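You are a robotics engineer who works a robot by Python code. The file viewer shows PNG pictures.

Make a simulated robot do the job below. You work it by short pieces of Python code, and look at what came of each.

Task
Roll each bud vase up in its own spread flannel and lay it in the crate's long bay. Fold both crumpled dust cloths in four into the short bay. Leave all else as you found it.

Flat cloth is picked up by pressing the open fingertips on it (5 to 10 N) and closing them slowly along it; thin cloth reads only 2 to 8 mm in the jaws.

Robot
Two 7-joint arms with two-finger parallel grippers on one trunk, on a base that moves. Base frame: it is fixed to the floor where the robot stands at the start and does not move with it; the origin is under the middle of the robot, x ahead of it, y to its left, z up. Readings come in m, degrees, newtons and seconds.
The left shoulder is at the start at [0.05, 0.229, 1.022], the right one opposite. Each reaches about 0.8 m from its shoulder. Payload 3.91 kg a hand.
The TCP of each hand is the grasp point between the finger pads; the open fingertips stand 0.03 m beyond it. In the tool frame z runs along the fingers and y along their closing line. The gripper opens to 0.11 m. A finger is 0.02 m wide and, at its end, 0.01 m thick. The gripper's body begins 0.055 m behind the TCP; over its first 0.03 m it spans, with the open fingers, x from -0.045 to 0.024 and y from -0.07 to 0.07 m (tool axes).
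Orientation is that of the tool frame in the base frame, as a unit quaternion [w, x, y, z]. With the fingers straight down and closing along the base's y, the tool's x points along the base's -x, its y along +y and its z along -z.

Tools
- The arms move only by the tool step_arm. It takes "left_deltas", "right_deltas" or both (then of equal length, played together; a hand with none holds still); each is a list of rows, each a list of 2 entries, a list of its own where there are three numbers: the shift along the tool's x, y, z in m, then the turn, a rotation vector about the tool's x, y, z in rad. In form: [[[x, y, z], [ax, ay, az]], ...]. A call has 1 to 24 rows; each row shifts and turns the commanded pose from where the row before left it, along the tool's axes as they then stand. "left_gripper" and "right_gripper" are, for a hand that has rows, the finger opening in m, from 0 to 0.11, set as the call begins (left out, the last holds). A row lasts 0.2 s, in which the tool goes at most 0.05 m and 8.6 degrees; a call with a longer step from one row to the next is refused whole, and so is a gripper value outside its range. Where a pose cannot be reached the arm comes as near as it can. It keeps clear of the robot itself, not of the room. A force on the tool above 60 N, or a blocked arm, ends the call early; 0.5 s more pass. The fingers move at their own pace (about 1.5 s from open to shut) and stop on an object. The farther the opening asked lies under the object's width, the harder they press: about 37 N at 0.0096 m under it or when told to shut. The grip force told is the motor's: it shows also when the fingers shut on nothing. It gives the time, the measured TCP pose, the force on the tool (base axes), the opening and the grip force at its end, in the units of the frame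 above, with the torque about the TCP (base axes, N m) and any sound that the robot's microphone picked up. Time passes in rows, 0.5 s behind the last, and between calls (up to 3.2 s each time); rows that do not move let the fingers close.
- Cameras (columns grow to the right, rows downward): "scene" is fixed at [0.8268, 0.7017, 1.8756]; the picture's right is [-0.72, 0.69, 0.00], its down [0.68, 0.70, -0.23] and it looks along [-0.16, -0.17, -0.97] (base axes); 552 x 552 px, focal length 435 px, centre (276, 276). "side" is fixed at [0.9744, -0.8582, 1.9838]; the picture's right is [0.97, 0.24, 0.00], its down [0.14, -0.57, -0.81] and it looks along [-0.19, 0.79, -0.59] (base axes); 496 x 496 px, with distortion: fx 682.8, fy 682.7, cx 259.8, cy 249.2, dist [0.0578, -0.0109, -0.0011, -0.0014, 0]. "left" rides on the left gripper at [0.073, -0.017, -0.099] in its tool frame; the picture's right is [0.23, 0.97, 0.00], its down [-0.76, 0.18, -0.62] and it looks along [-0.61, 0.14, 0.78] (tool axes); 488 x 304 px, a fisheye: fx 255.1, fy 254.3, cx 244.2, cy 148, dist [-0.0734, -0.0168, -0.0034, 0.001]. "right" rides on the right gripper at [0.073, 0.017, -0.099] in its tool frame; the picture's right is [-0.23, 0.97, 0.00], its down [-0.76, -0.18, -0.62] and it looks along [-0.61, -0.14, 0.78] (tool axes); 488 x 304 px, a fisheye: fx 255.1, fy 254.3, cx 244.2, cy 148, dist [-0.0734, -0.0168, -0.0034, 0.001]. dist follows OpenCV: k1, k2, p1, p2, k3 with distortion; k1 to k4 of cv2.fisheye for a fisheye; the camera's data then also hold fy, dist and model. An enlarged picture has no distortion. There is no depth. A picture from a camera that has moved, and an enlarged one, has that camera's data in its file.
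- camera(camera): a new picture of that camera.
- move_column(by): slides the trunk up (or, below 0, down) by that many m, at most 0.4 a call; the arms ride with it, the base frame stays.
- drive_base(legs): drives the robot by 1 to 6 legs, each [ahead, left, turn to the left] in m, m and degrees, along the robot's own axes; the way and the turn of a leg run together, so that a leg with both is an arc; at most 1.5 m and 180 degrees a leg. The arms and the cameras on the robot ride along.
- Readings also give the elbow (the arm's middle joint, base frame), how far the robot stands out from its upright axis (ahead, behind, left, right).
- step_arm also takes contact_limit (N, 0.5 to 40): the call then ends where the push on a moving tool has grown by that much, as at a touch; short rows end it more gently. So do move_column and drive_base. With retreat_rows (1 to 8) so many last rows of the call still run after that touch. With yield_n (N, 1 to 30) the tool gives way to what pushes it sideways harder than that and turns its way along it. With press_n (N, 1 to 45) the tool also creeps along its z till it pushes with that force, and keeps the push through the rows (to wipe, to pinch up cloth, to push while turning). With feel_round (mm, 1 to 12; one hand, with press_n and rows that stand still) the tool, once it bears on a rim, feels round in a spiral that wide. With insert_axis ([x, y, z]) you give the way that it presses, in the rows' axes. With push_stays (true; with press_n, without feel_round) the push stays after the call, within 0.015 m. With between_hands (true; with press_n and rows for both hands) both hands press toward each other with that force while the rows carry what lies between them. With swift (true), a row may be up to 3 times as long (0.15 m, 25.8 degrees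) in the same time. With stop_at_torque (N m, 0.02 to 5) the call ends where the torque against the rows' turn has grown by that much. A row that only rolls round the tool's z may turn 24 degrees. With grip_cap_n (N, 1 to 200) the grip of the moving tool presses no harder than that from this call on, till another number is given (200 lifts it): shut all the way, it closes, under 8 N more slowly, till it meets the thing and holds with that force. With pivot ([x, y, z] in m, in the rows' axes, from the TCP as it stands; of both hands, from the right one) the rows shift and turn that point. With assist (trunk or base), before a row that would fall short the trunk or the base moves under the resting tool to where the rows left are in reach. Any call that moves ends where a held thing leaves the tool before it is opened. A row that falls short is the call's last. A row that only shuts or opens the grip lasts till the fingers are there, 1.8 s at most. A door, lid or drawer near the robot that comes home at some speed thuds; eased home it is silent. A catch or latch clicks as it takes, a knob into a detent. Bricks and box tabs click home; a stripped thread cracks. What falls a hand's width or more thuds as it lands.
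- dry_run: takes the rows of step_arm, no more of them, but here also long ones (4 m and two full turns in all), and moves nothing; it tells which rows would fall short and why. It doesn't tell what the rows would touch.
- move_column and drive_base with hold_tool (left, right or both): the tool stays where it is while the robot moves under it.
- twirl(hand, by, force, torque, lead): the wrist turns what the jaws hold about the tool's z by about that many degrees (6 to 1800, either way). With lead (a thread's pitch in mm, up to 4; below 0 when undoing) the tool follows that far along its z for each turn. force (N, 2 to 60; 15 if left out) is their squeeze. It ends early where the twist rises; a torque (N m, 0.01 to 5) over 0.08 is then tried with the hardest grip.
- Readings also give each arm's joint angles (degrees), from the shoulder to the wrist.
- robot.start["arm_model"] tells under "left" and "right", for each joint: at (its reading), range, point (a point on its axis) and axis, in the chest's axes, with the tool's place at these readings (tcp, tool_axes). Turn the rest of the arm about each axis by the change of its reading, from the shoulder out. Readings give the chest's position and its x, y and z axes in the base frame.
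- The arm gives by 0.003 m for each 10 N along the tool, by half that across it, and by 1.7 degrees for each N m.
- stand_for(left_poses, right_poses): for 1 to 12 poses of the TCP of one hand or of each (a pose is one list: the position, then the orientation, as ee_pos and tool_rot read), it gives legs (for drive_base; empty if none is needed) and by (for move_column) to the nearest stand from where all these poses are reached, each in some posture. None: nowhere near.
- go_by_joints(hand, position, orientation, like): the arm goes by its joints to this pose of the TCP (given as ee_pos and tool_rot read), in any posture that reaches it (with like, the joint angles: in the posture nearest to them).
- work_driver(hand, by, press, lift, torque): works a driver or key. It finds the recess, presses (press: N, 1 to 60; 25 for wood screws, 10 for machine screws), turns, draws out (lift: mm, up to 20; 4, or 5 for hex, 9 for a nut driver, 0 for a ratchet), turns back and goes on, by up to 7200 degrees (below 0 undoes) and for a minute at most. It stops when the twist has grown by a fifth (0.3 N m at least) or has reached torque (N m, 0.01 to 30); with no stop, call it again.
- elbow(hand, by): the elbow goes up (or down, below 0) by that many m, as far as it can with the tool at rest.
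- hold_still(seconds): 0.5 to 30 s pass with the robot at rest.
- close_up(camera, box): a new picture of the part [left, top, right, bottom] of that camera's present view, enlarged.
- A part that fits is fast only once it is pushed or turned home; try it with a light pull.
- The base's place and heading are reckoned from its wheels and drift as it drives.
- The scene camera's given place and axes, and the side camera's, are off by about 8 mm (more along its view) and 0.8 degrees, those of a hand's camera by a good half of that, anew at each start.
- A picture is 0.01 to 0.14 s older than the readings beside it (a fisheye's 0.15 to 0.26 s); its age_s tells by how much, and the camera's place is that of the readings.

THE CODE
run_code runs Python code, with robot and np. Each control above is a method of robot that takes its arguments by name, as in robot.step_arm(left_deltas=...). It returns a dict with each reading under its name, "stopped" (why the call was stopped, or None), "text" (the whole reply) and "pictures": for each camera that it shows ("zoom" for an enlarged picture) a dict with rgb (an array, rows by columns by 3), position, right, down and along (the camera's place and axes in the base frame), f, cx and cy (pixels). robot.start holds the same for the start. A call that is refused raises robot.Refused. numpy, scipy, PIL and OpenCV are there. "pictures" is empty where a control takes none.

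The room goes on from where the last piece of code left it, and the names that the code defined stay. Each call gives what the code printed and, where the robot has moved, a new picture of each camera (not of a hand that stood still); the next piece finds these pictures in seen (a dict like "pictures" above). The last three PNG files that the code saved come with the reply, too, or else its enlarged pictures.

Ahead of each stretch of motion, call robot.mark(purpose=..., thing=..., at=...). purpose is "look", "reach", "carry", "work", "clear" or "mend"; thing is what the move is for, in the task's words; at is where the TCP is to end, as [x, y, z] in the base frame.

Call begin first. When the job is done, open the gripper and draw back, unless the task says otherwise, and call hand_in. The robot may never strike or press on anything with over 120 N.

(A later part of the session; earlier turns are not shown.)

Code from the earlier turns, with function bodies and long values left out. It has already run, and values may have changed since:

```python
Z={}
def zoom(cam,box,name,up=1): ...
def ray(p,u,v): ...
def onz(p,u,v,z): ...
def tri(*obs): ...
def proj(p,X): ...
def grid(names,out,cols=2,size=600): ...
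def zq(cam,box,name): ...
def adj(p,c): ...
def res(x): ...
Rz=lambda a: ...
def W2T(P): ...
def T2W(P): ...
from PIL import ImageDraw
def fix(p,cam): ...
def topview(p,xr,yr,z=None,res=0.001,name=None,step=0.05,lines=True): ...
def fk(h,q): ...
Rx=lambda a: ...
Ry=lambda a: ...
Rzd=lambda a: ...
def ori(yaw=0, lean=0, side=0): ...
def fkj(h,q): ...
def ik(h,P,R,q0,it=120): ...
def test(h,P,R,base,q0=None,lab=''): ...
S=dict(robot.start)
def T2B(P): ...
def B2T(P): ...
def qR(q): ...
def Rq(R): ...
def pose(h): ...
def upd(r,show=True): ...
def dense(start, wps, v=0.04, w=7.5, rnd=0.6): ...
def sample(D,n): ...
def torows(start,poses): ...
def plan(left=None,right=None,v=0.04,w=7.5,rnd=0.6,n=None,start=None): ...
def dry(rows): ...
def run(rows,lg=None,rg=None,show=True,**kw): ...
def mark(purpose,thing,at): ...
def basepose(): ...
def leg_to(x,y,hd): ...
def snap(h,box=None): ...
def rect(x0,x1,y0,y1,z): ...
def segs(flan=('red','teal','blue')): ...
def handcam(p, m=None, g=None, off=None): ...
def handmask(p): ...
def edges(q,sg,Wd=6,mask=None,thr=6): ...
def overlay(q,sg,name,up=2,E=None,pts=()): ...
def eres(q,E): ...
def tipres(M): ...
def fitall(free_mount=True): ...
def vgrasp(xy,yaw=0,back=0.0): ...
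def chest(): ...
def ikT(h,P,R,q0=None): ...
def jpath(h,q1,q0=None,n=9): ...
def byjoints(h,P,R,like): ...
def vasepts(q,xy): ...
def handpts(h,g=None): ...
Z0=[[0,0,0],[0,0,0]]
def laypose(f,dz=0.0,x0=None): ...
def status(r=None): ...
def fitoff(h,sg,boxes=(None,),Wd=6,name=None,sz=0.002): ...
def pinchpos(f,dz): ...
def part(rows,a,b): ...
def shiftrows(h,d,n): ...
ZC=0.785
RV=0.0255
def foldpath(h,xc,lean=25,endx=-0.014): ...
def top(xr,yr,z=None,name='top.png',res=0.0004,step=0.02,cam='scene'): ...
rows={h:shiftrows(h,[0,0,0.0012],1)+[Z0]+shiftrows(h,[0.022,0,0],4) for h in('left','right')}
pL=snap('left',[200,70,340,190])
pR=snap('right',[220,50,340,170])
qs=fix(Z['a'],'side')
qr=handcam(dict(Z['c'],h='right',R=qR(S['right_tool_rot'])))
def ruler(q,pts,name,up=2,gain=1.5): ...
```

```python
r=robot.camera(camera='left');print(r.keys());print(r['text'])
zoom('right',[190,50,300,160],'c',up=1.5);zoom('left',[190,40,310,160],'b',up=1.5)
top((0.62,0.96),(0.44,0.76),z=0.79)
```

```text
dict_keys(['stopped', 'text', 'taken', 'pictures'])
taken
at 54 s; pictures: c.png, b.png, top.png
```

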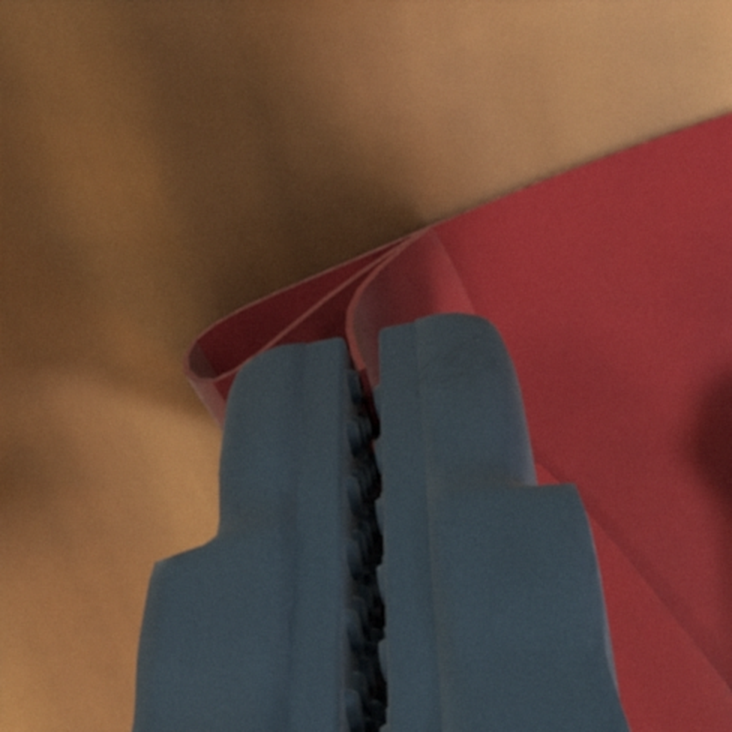

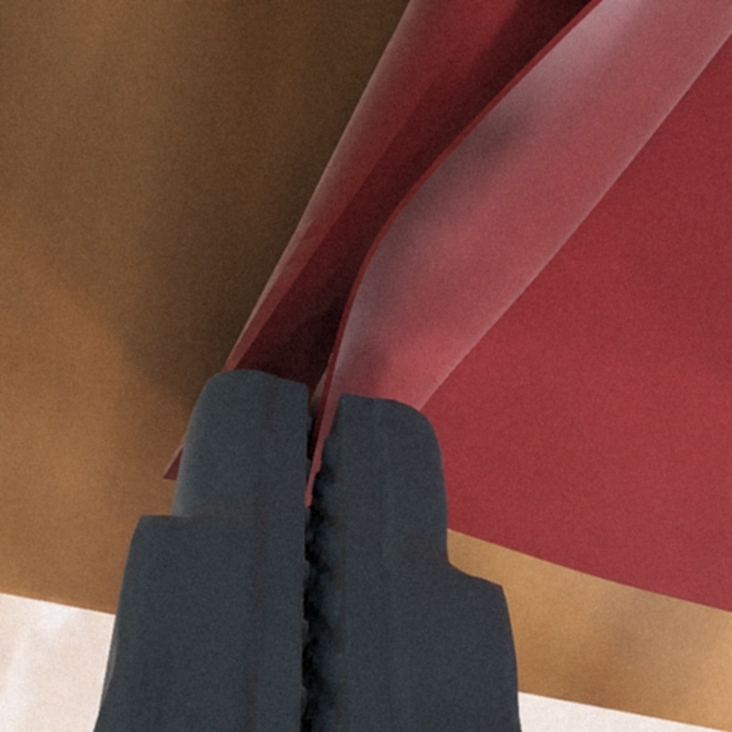

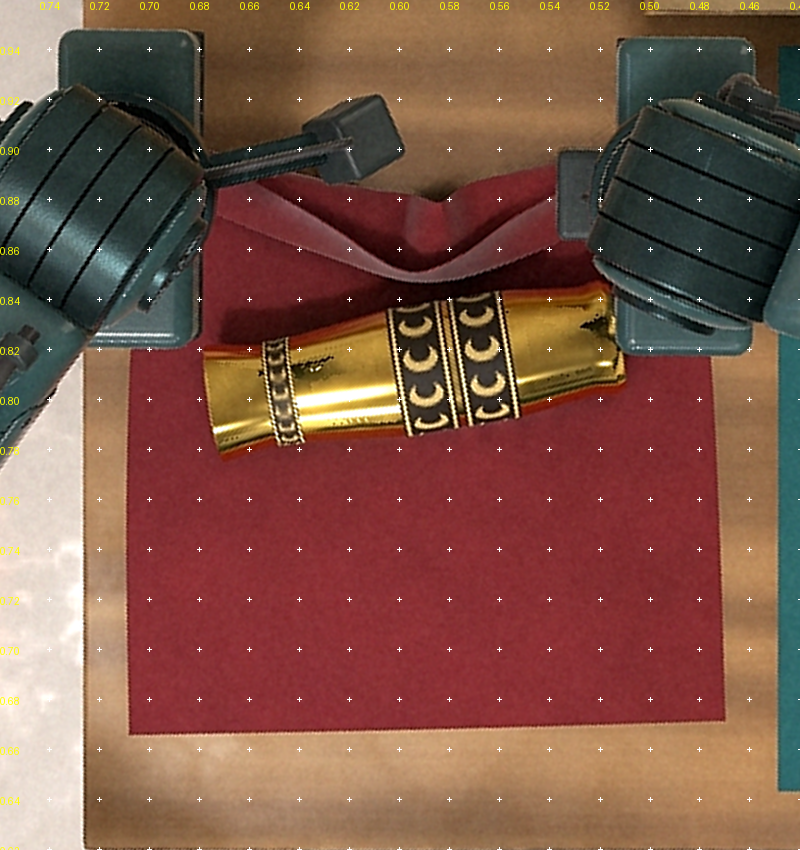

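```python
def tipW(x,y,h,lean,v=None):
    R=ori(90,lean);w=(np.array([x,y,ZC+h])-0.03*R[:,2],R);return w+(v,) if v else w
W={}
for h,y in(('left',0.699),('right',0.4895)):
    W[h]=[tipW(0.905,y,0.055,0),tipW(0.885,y,0.10,3),tipW(0.84,y,0.122,8),tipW(0.79,y,0.108,14),tipW(0.755,y,0.08,18),tipW(0.735,y,0.055,20,0.01)]
rows=plan(**W,v=0.02,rnd=0.6);dry(rows)
mark('work','red flannel',W['left'][-1][0])
run(rows)
top((0.62,0.96),(0.44,0.76),z=0.81)
zoom('right',[120,0,360,240],'c',up=1.5);zoom('left',[120,0,360,240],'b',up=1.5)
```

```text
rows 18
every row is in reach
t=57.7 stopped=None
  l [0.7243 0.6987 0.8683] z [ 0.34  0.   -0.94] x [-0. -1. -0.] gap 0.0016 grip 15 F [-0.1 -0.5  0.4] q [ 38  60 -56 137  46 -89 152] elb [0.51 0.96 1.02]
  r [0.7247 0.4898 0.8678] z [ 0.34 -0.   -0.94] x [-0. -1.  0.] gap 0.0019 grip 15 F [ 1.   1.7 -0.3] q [ 75  12 -97 119  54 -96  21] elb [0.75 0.21 1.06]
at 58 s; pictures: scene, right, left, side, top.png, c.png, b.png
```

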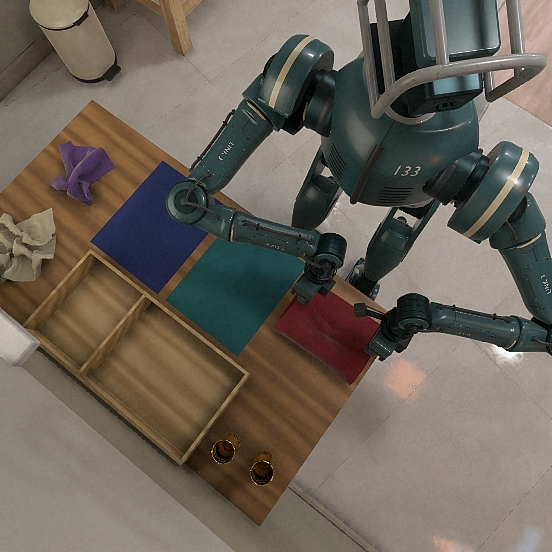

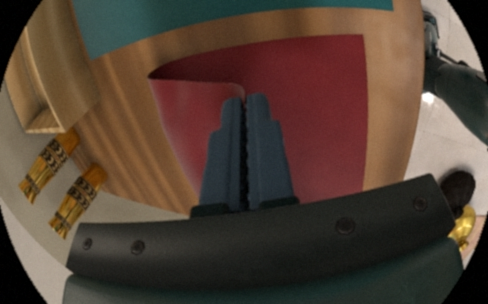

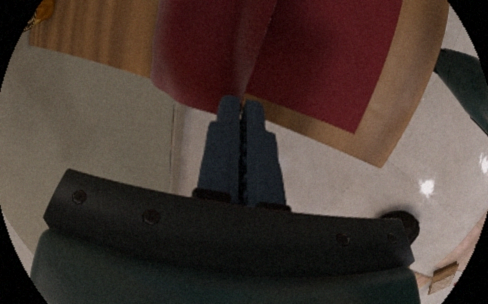

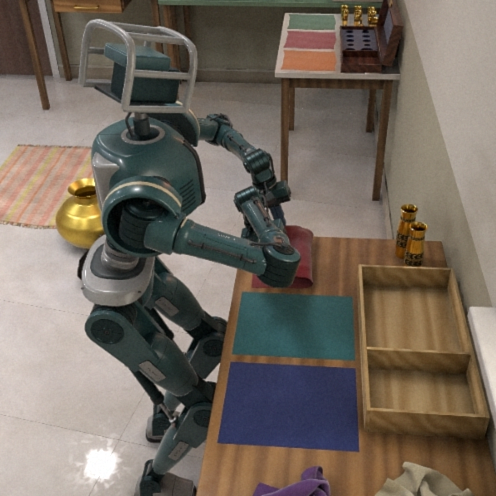

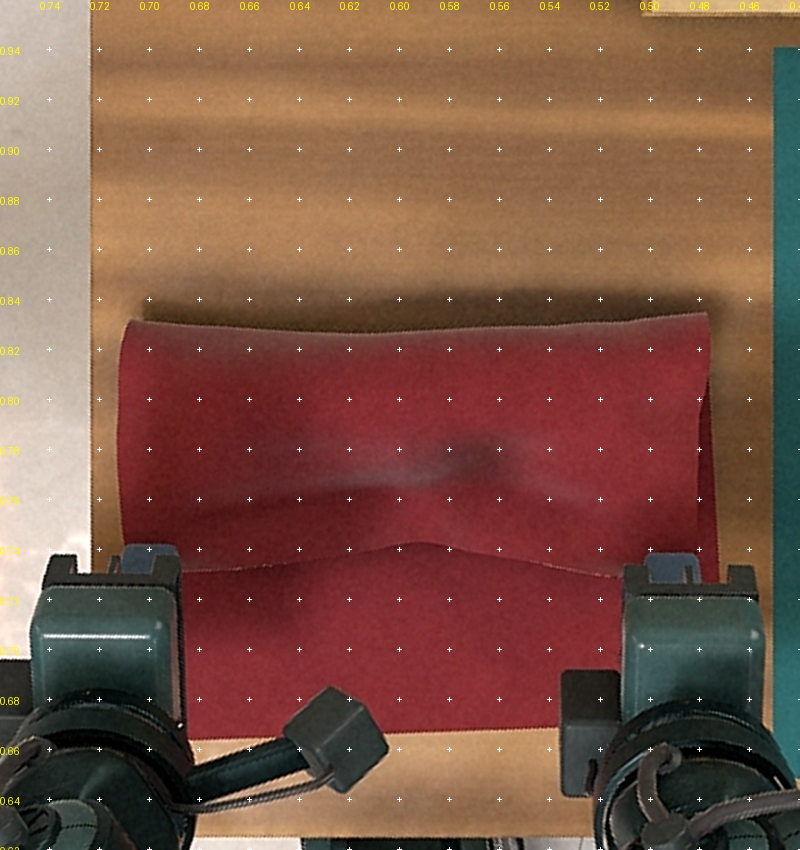

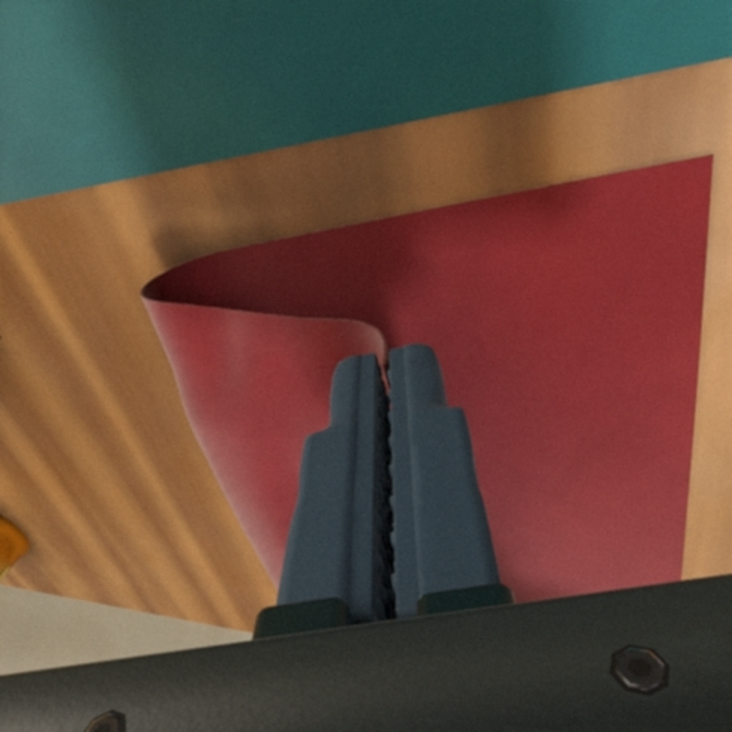

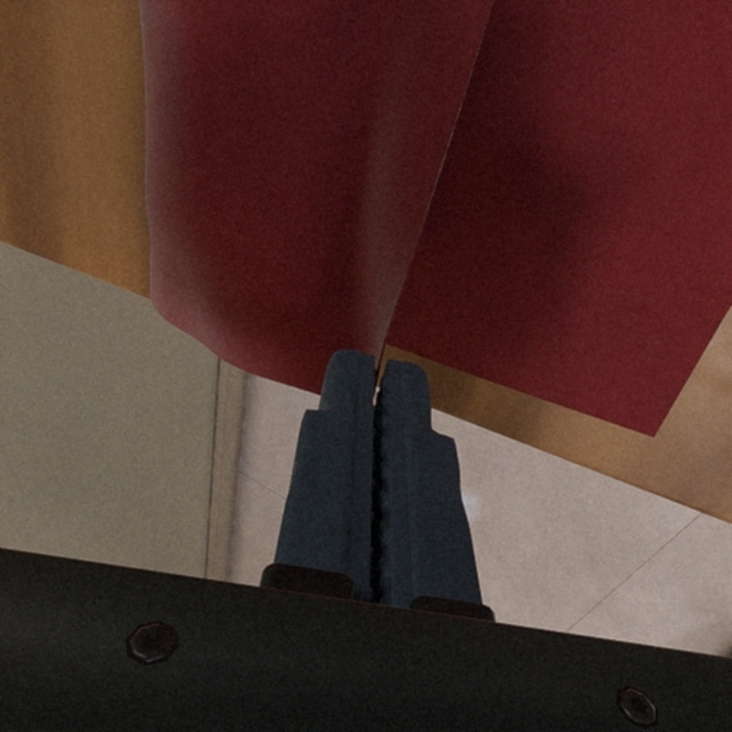

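```python
W={}
for h,y in(('left',0.699),('right',0.4895)):
    W[h]=[tipW(0.742,y,0.03,20),tipW(0.758,y,0.009,20)]
rows=plan(**W,v=0.012,rnd=0.5);dry(rows)
run(rows)
W={}
for h in('left','right'):
    P,R=pose(h);W[h]=[(P+[-0.012,0,0.02],R,0.012),(P+[-0.012,0,0.06],ori(90,10),0.025)]
rows=plan(**W,rnd=0.4);rows={h:[Z0]+x for h,x in rows.items()}
mark('clear','red flannel',W['left'][-1][0])
run(rows,lg=0.016,rg=0.016)
top((0.62,0.96),(0.44,0.76),z=0.81)
zoom('right',[120,0,360,240],'c',up=1.5);zoom('left',[120,0,360,240],'b',up=1.5)
```

```text
rows 6
every row is in reach
t=59.5 stopped=None
  l [0.7475 0.6985 0.8226] z [ 0.35 -0.   -0.94] x [-0. -1.  0.] gap 0.0016 grip 16 F [-0.3 -0.5  0.3] q [ 34  56 -59 128  40 -82 149] elb [0.52 0.95 1.  ]
  r [0.747  0.4893 0.8222] z [ 0.35 -0.   -0.94] x [-0. -1.  0.] gap 0.0019 grip 16 F [ 1.1  1.5 -0.3] q [  72   13 -101  112   48  -90   18] elb [0.75 0.2  1.05]
t=61.6 stopped=None
  l [0.7358 0.6981 0.8824] z [ 0.17 -0.   -0.99] x [ 0. -1.  0.] gap 0.0157 grip 0 F [ 0.  -0.3  0.4] q [ 43  55 -53 130  59 -97 148] elb [0.54 0.94 1.01]
  r [0.7352 0.4891 0.8828] z [ 0.17  0.   -0.99] x [ 0. -1. -0.] gap 0.0157 grip 0 F [1.6 1.4 0. ] q [ 75  14 -90 114  66 -94  13] elb [0.75 0.2  1.07]
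at 62 s; pictures: scene, right, left, side, top.png, c.png, b.png
```

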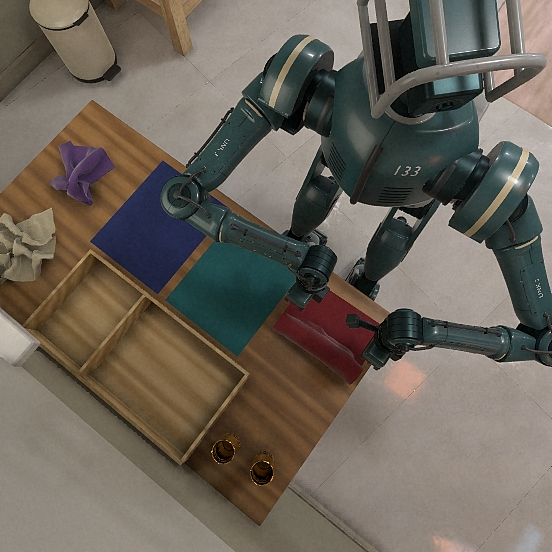

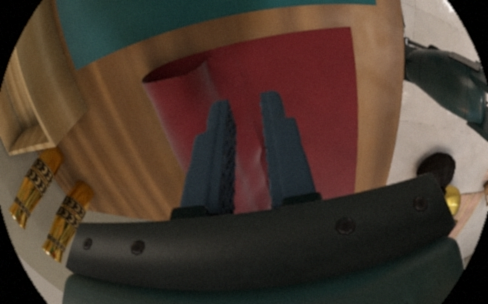

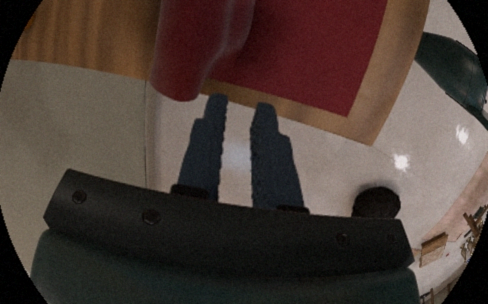

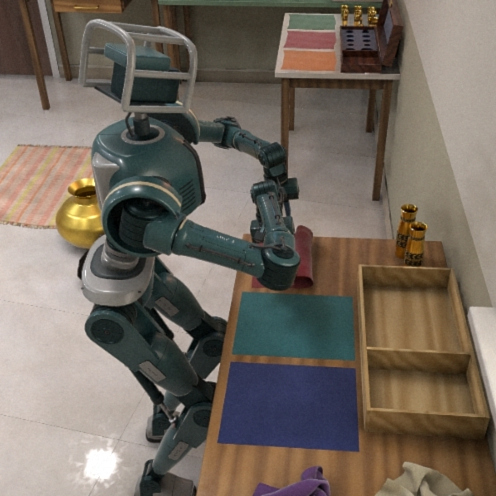

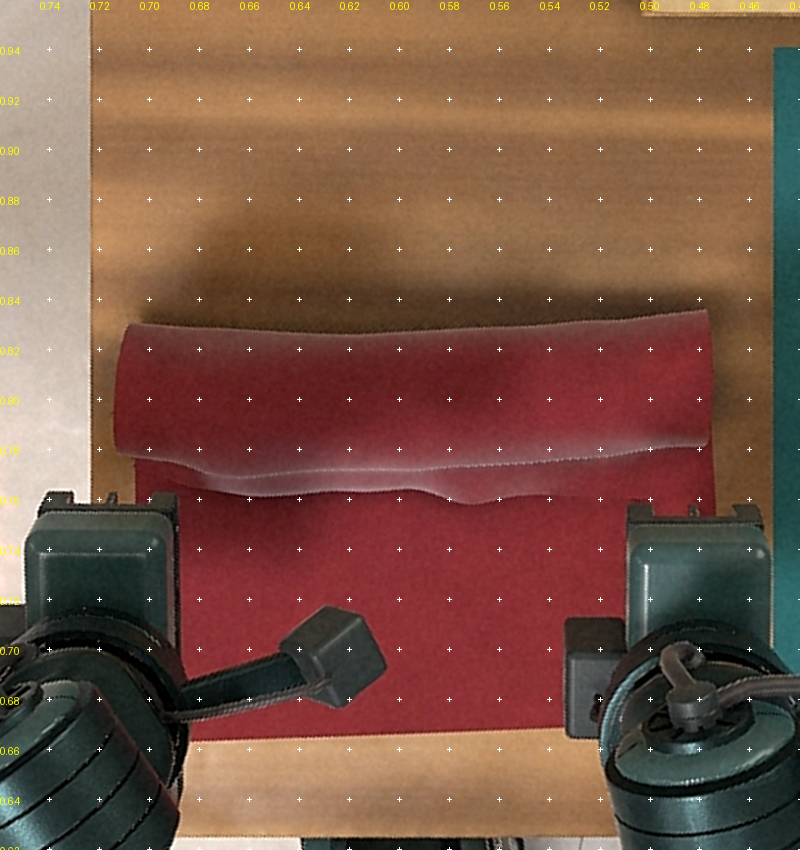

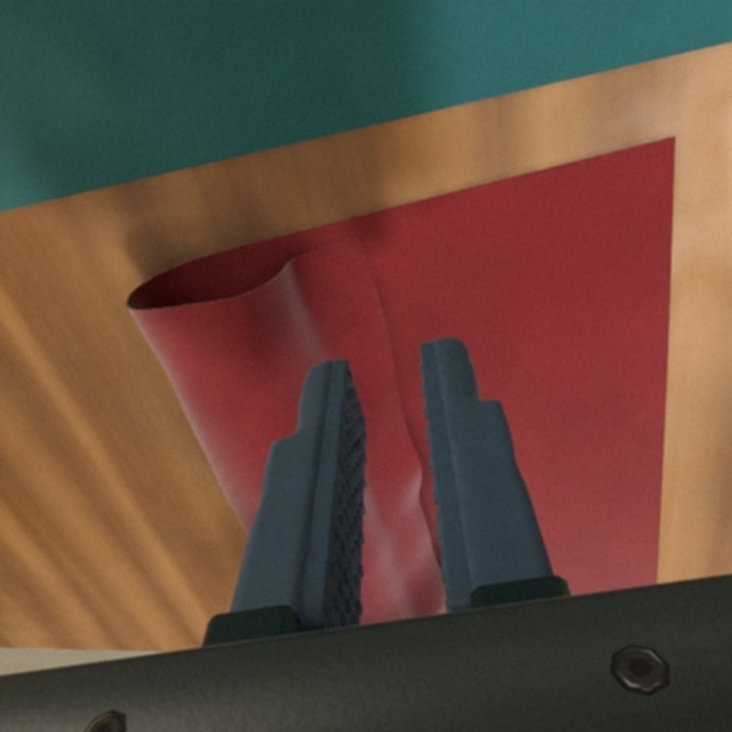

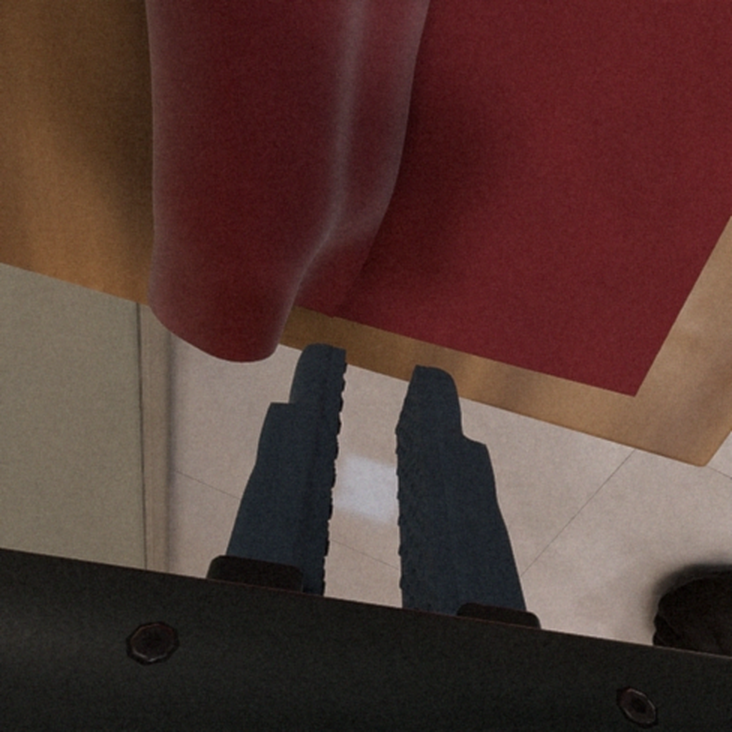

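```python
def sweep(xc,y,psi=65,lam=6,gx=0.028,rt=0.0268,rb=0.0262,start=0.004,phend=40,sgn=1,hc=RV):
    a=np.radians(psi);w=0.02*abs(np.cos(a))+0.01*abs(np.sin(a));g=(gx+w)/abs(np.sin(a))-0.01
    L=np.radians(lam);al=np.arcsin(gx/2/rt);e=np.array([np.cos(L),0,np.sin(L)])
    segs_=[(-(gx/2+w)+start,-gx/2,L,L),(-gx/2,-gx/2,L,L+al),(gx/2,gx/2,L-al,L),(gx/2,gx/2+w,L,L),(gx/2+w,gx/2+w,L,np.radians(phend))]
    rot=0;pts=[];R=ori(psi,lam)
    for u0,u1,p0,p1 in segs_:
        d=(u1-u0)/rt+(p1-p0)
        for t in np.linspace(0,1,30):
            u=u0+(u1-u0)*t;p=p0+(p1-p0)*t;c=np.array([xc-rb*(rot+d*t),y,ZC+hc])
            pts.append(np.r_[c+rt*np.array([-np.sin(p),0,np.cos(p)])-u*e-0.03*R[:,2],c[0]])
        rot+=d
    return np.array(pts),R,g,np.degrees(rot)
def resample(pts,n):
    s=np.r_[0,np.cumsum(np.linalg.norm(np.diff(pts[:,:3],axis=0),axis=1))];t=np.linspace(0,s[-1],n+1)
    return np.stack([np.interp(t,s,pts[:,i]) for i in range(pts.shape[1])],1)
SW,Rs,gs,rot=sweep(0.8005,0.577);SWr=resample(SW,24);print(gs,rot);print(SWr[::3])
P0=SWr[0,:3]
rows=plan(left=[(P0+[-0.02,0.02,0.035],None if 0 else Rs),(P0+[0,0,0.005],Rs,0.015)],right=[([0.72,0.27,0.92],ori(90,10))],v=0.035)
dry(rows)
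full={'left':rows['left']+torows((P0,Rs),[(p[:3],Rs) for p in SWr[1:]])};dry(full)
```

```text
0.040220734894049745 163.3261496781821
[[0.8219 0.577  0.8699 0.8005]
 [0.8033 0.577  0.8689 0.7913]
 [0.7847 0.577  0.8673 0.782 ]
 [0.7666 0.577  0.8632 0.7725]
 [0.748  0.577  0.8656 0.7631]
 [0.7294 0.577  0.865  0.7539]
 [0.7107 0.577  0.864  0.7447]
 [0.6921 0.577  0.8624 0.7354]
 [0.6741 0.577  0.8576 0.7258]]
rows 9
every row is in reach
rows 33
every row is in reach
at 62 s; pictures: scene, side
```

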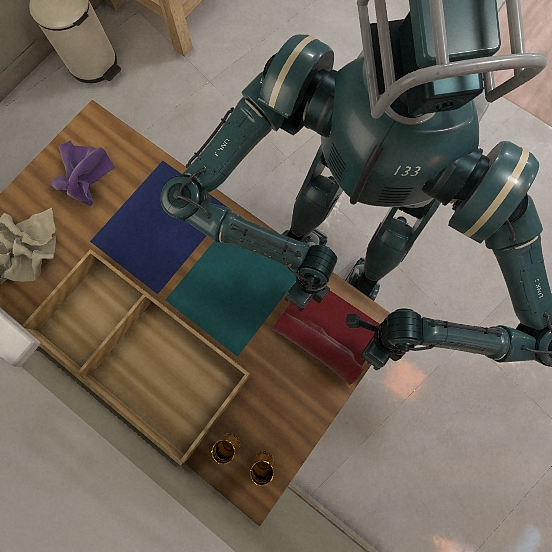

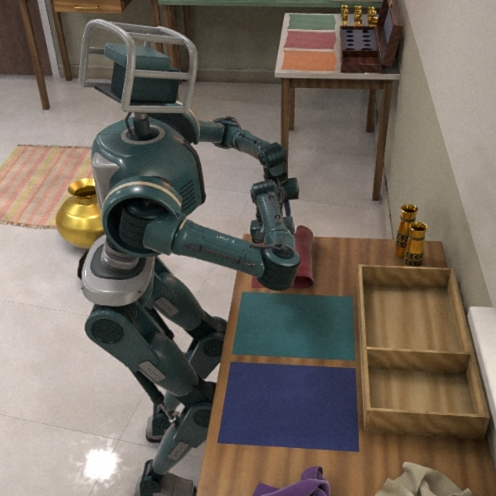

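```python
mark('reach','red flannel',P0)
run(rows,lg=float(gs))
mark('work','red flannel',SWr[-1,:3])
run({'left':shiftrows('left',[0,0,-0.004],1)+[Z0]*4},press_n=4)
zoom('side',[250,205,360,315],'a',up=2);zoom('left',[120,0,360,240],'b',up=1.5)
```

```text
t=63.8 stopped=None
  l [0.8217 0.5775 0.8745] z [ 0.1   0.   -0.99] x [-0.42 -0.91 -0.04] gap 0.0406 grip 0 F [-0.2 -0.8  0.6] q [  60   27  -68  104   60 -100  128] elb [0.66 0.83 1.01]
  r [0.7203 0.2705 0.92  ] z [ 0.18  0.   -0.98] x [ 0. -1. -0.] gap 0.0157 grip 0 F [ 1.   1.3 -0.3] q [ 78  63 -87 142  71 -88  -7] elb [ 0.63 -0.02  1.11]
t=65.2 stopped=None
  l [0.8224 0.5777 0.8653] z [ 0.1   0.   -0.99] x [-0.42 -0.91 -0.04] gap 0.0406 grip 0 F [-0.4 -0.7  3. ] q [ 59  27 -68 103  59 -98 127] elb [0.66 0.83 1.  ]
  r [0.7201 0.2705 0.92  ] z [ 0.18  0.   -0.98] x [ 0. -1. -0.] gap 0.0157 grip 0 F [1.1 1.2 0. ] q [ 78  63 -87 142  71 -88  -7] elb [ 0.63 -0.02  1.11]
at 65 s; pictures: scene, right, left, side, a.png, b.png
```

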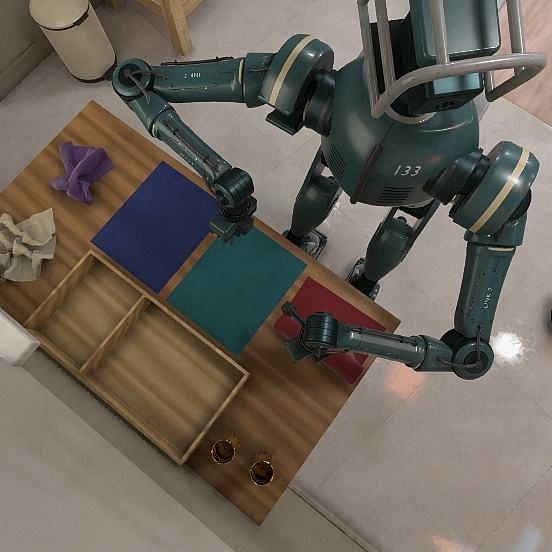

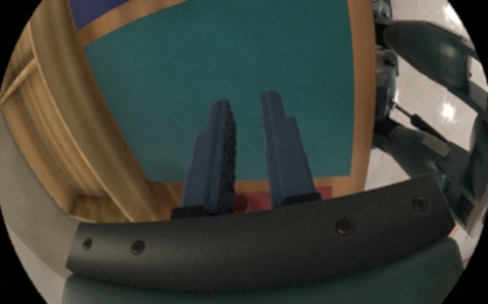

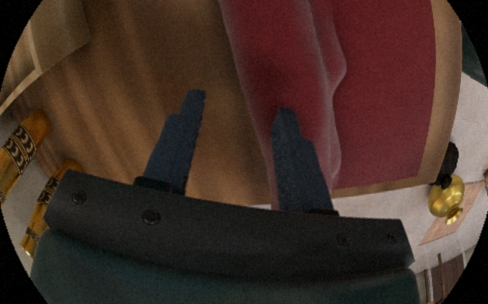

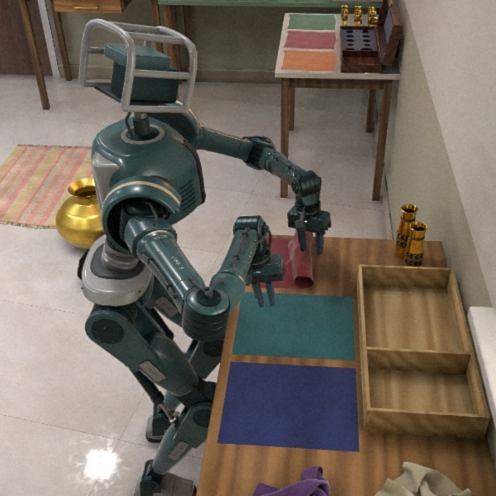

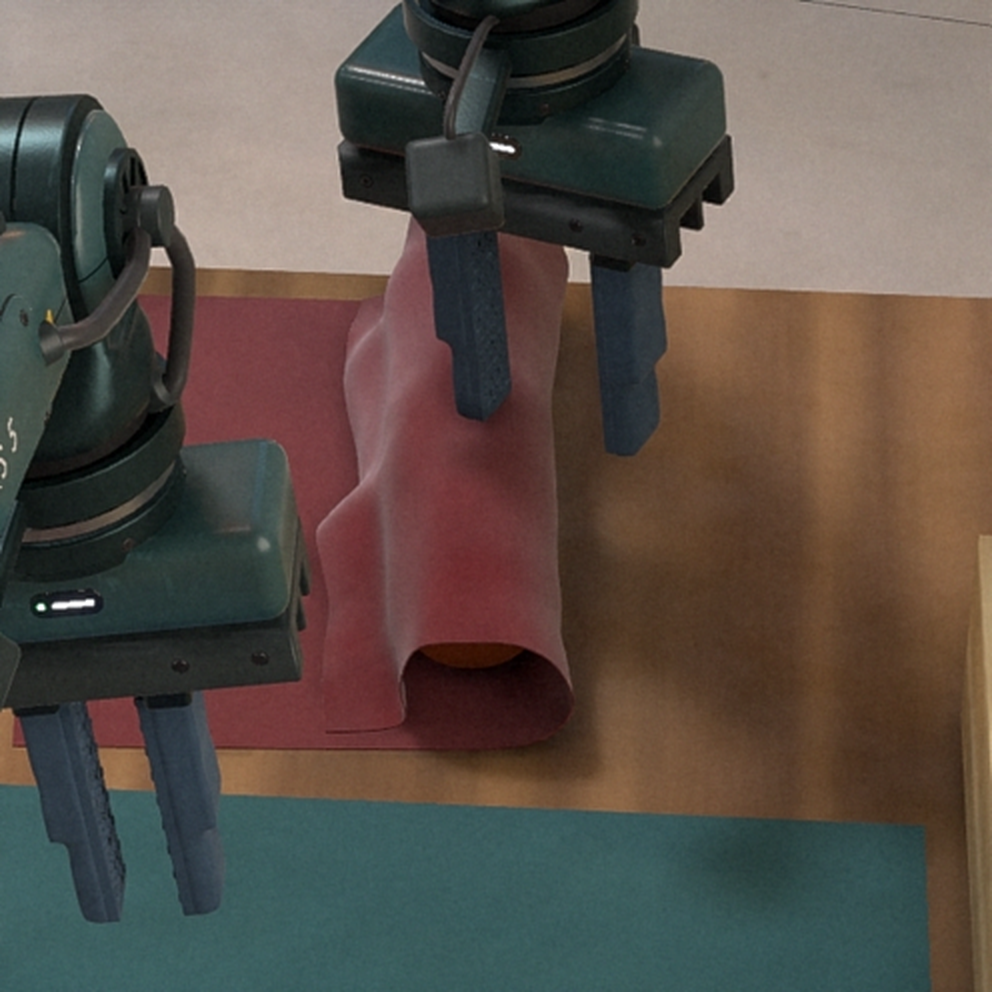

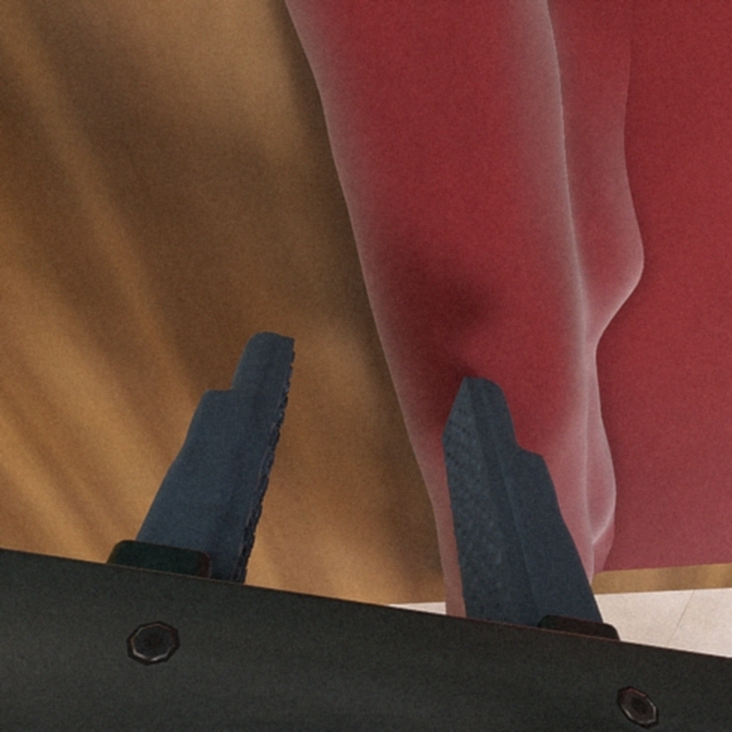

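```python
RV=0.0245
SW,Rs,gs,rot=sweep(0.8005,0.577,rt=0.0256,rb=0.025,hc=0.0242);SWr=resample(SW,24);print(rot)
srows=torows((SWr[0,:3],Rs),[(p[:3],Rs) for p in SWr[1:]])
run({'left':srows[:12]},press_n=4);print(SWr[0],SWr[12])
zoom('side',[240,205,350,315],'a',up=2);zoom('left',[120,0,360,240],'b',up=1.5)
top((0.62,0.96),(0.44,0.76),z=0.81)
```

```text
169.75651079491118
t=68.2 stopped=None
  l [0.7502 0.5774 0.8596] z [ 0.11  0.   -0.99] x [-0.42 -0.91 -0.05] gap 0.0406 grip 0 F [ 0.5 -0.6  3.6] q [  53   32  -69  119   56 -102  137] elb [0.63 0.85 0.99]
  r [0.7202 0.2705 0.9201] z [ 0.18  0.   -0.98] x [ 0. -1. -0.] gap 0.0157 grip 0 F [ 1.3  1.1 -0.1] q [ 78  63 -87 142  71 -88  -7] elb [ 0.63 -0.02  1.11]
[0.8221 0.577  0.8674 0.8005] [0.7489 0.577  0.8631 0.7634]
at 68 s; pictures: scene, left, side, a.png, b.png, top.png
```

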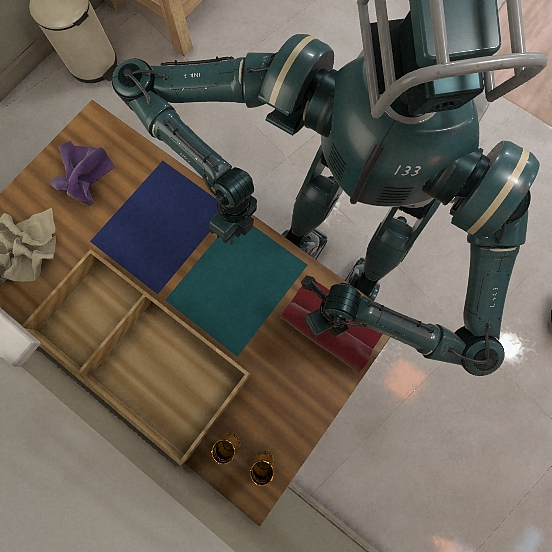

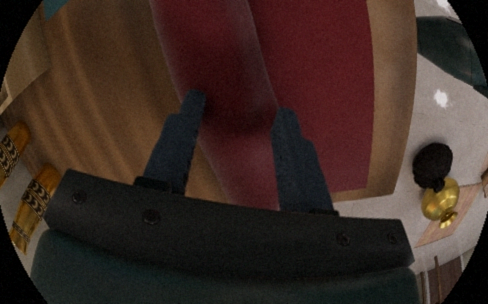

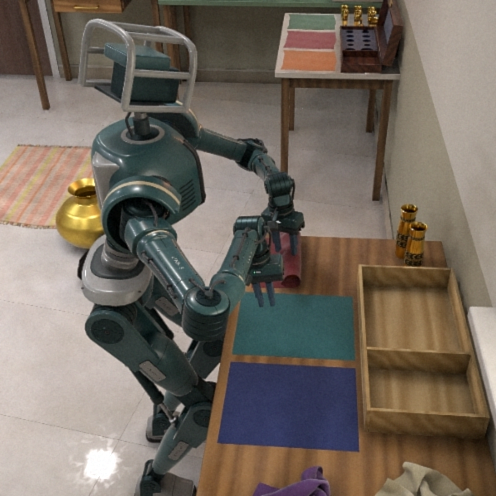

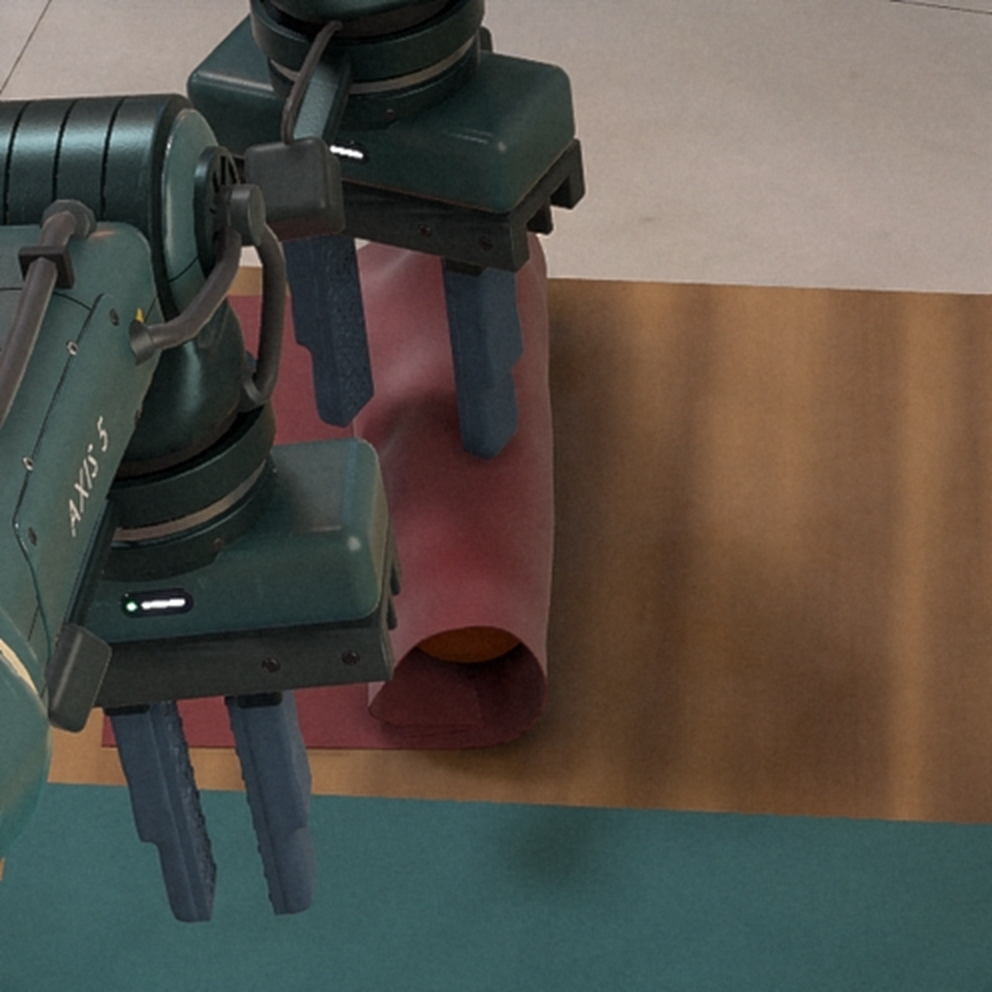

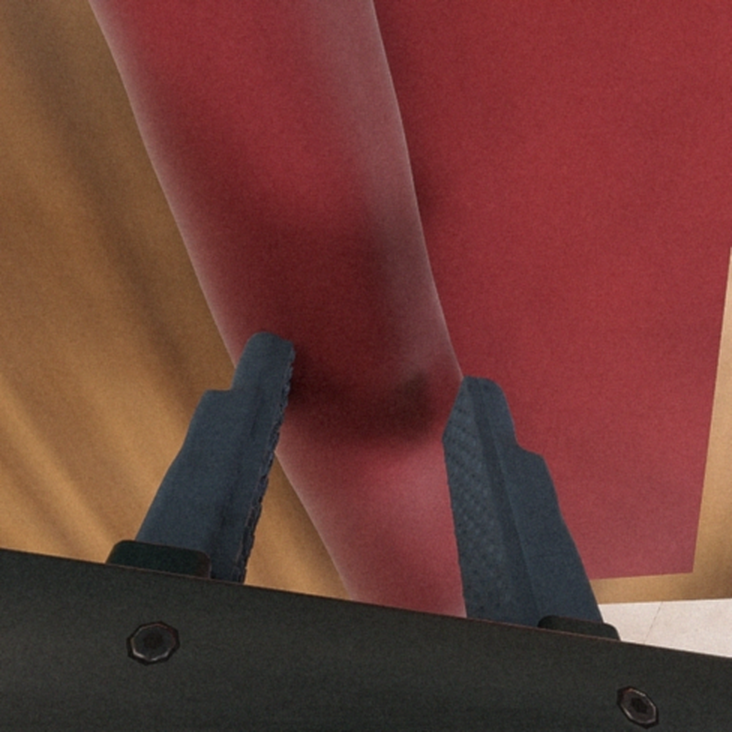

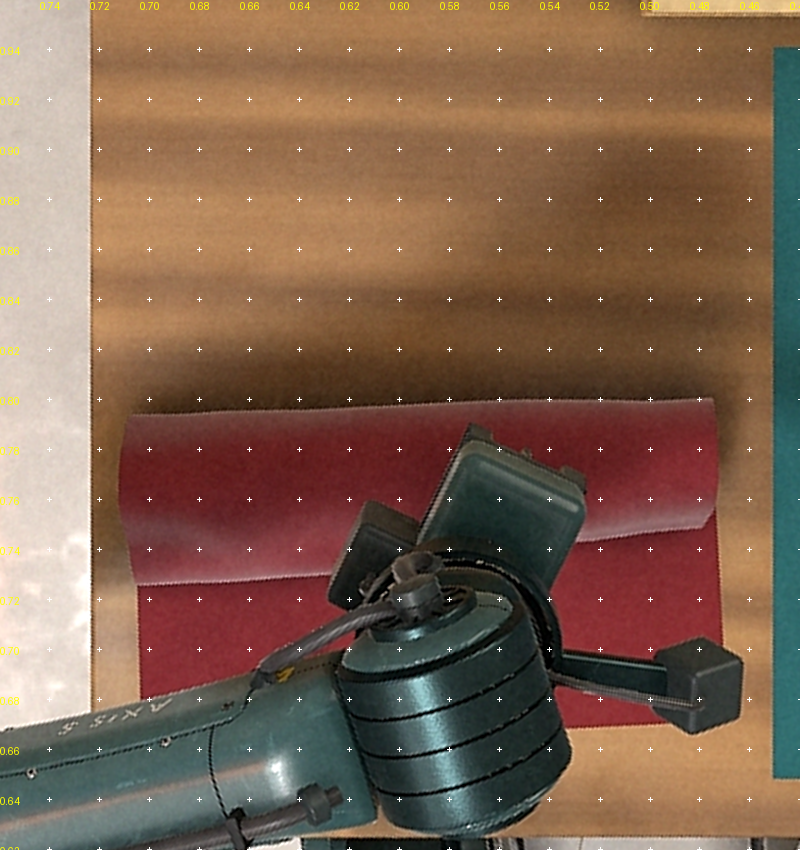

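```python
run({'left':srows[12:23]},press_n=4);print(SWr[23])
zoom('side',[230,205,340,315],'a',up=2);zoom('left',[100,0,340,240],'b',up=1.5)
top((0.60,0.94),(0.44,0.76),z=0.81)
```

```text
t=70.9 stopped=None
  l [0.6822 0.5778 0.8528] z [ 0.11  0.01 -0.99] x [-0.42 -0.91 -0.05] gap 0.0406 grip 0 F [-0.1 -0.6  0.7] q [  48   34  -72  131   52 -105  146] elb [0.61 0.86 0.97]
  r [0.7203 0.2706 0.9201] z [ 0.18  0.   -0.98] x [ 0. -1. -0.] gap 0.0157 grip 0 F [ 1.3  1.  -0.3] q [ 78  63 -87 142  71 -88  -7] elb [ 0.63 -0.02  1.11]
[0.6814 0.577  0.8573 0.7296]
at 71 s; pictures: scene, left, side, a.png, b.png, top.png
```

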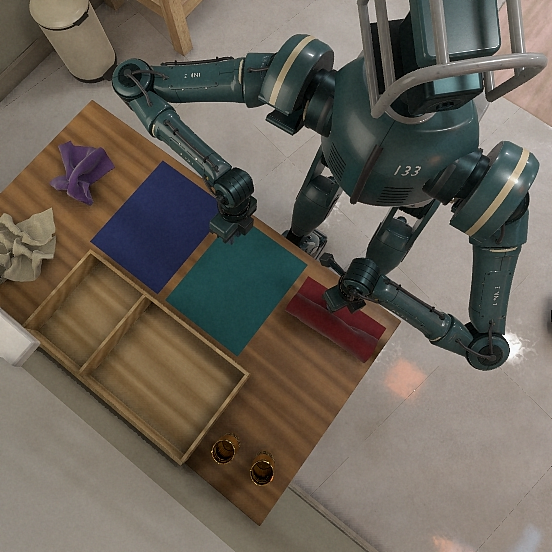

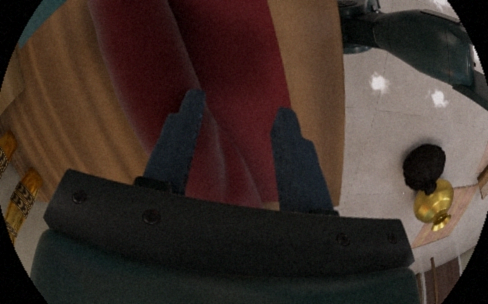

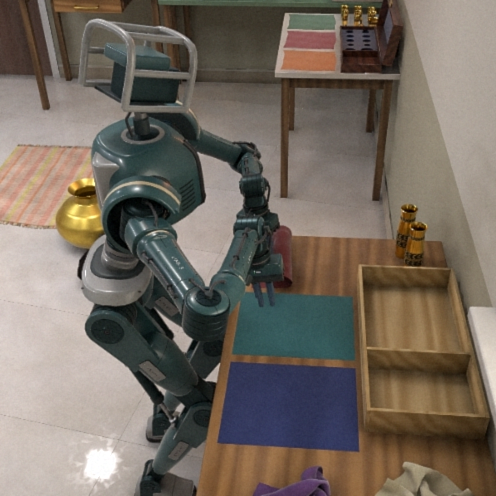

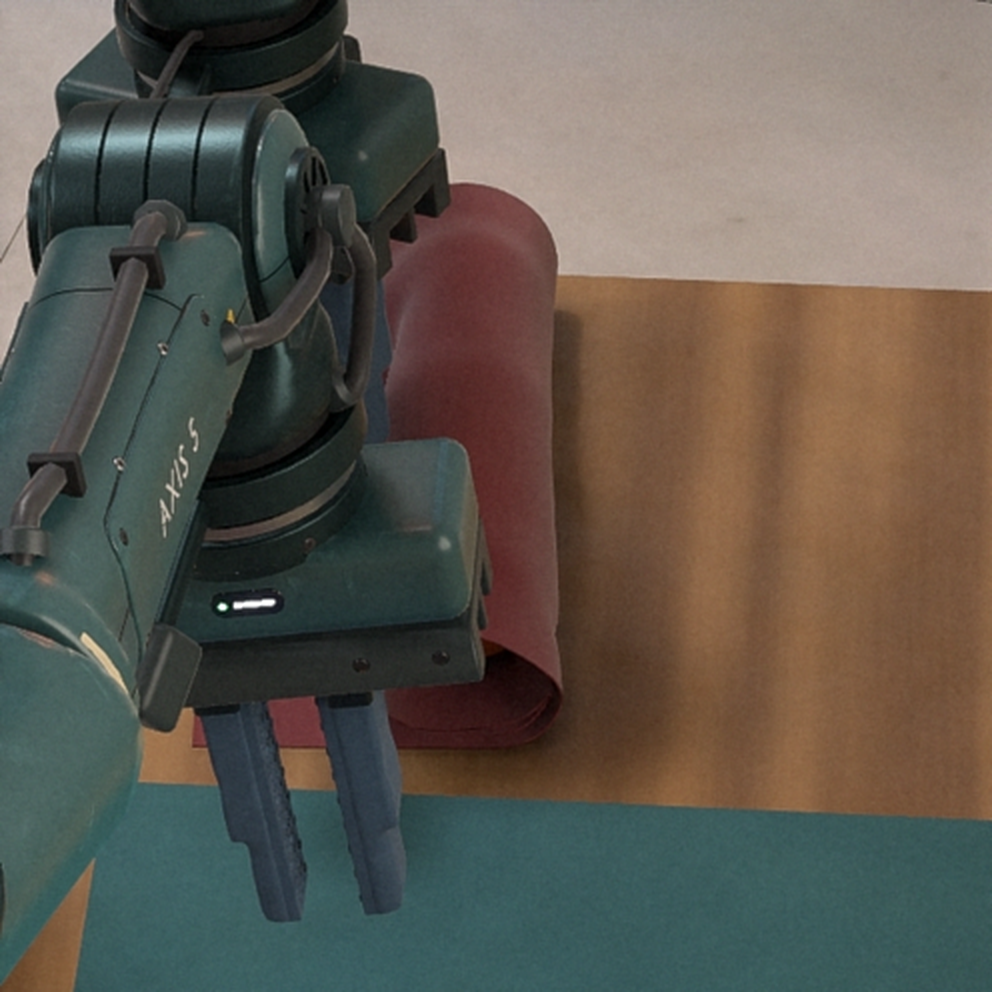

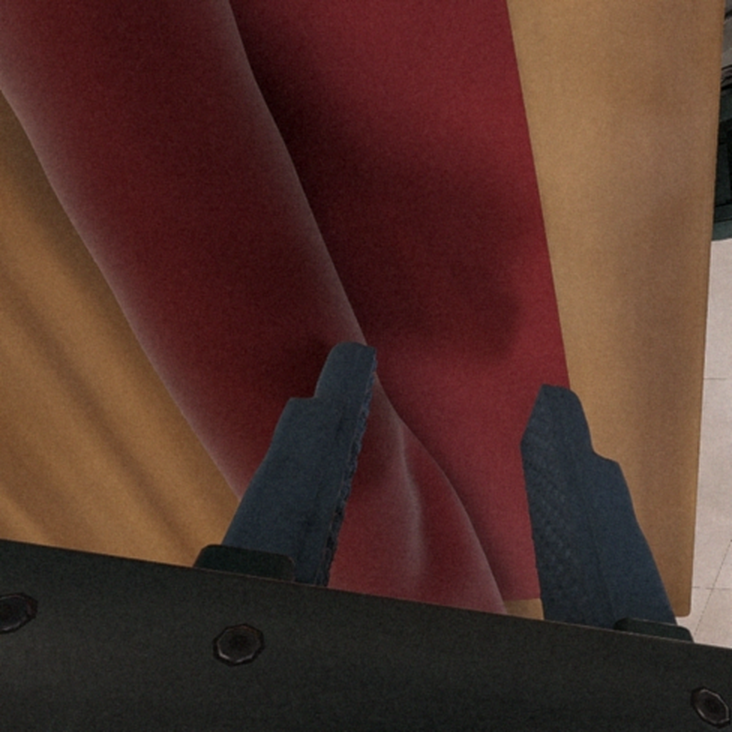

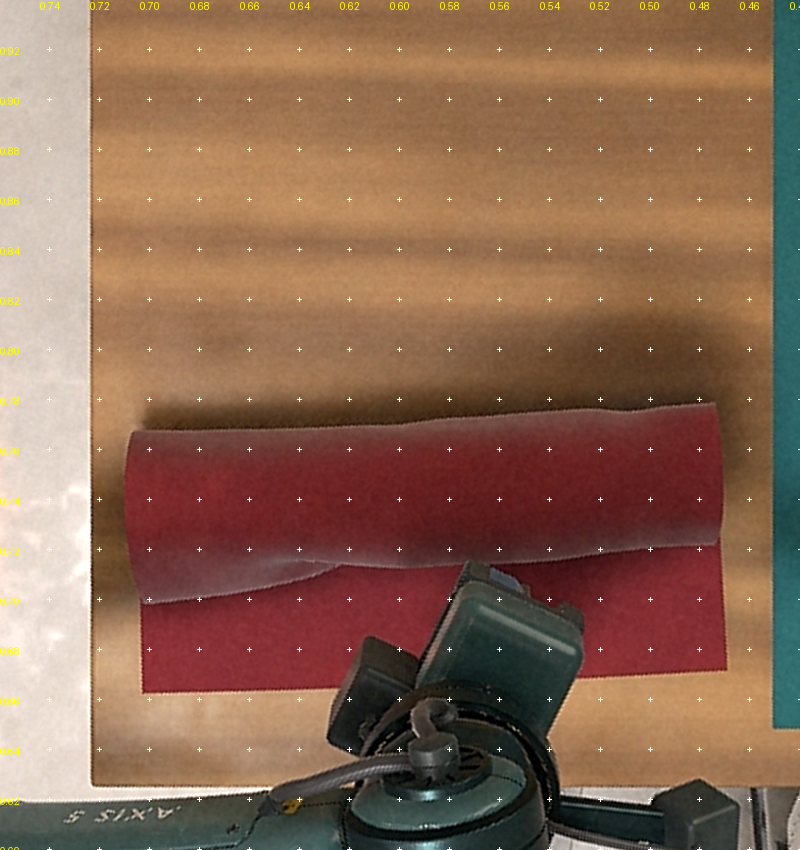

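```python
SW,Rs,gs,rot=sweep(0.743,0.577,rt=0.0256,rb=0.025,hc=0.0242,start=0.003,phend=22);SWr=resample(SW,20);print(rot,SWr[0],SWr[-1])
P,R=pose('left');P0=SWr[0,:3]
rows=plan(left=[(P+[-0.003,0,0.022],Rs),(P+[0.04,0,0.032],Rs),(P0+[-0.008,0,0.016],Rs),(P0+[0,0,0.002],Rs,0.012)],v=0.025,rnd=0.4)
srows=torows((SWr[0,:3],Rs),[(p[:3],Rs) for p in SWr[1:]])
dry({'left':rows['left']+srows})
```

```text
153.99462718214096 [0.7655 0.577  0.8675 0.743 ] [0.6317 0.577  0.8595 0.6758]
rows 27
every row is in reach
at 71 s; pictures: scene, side
```

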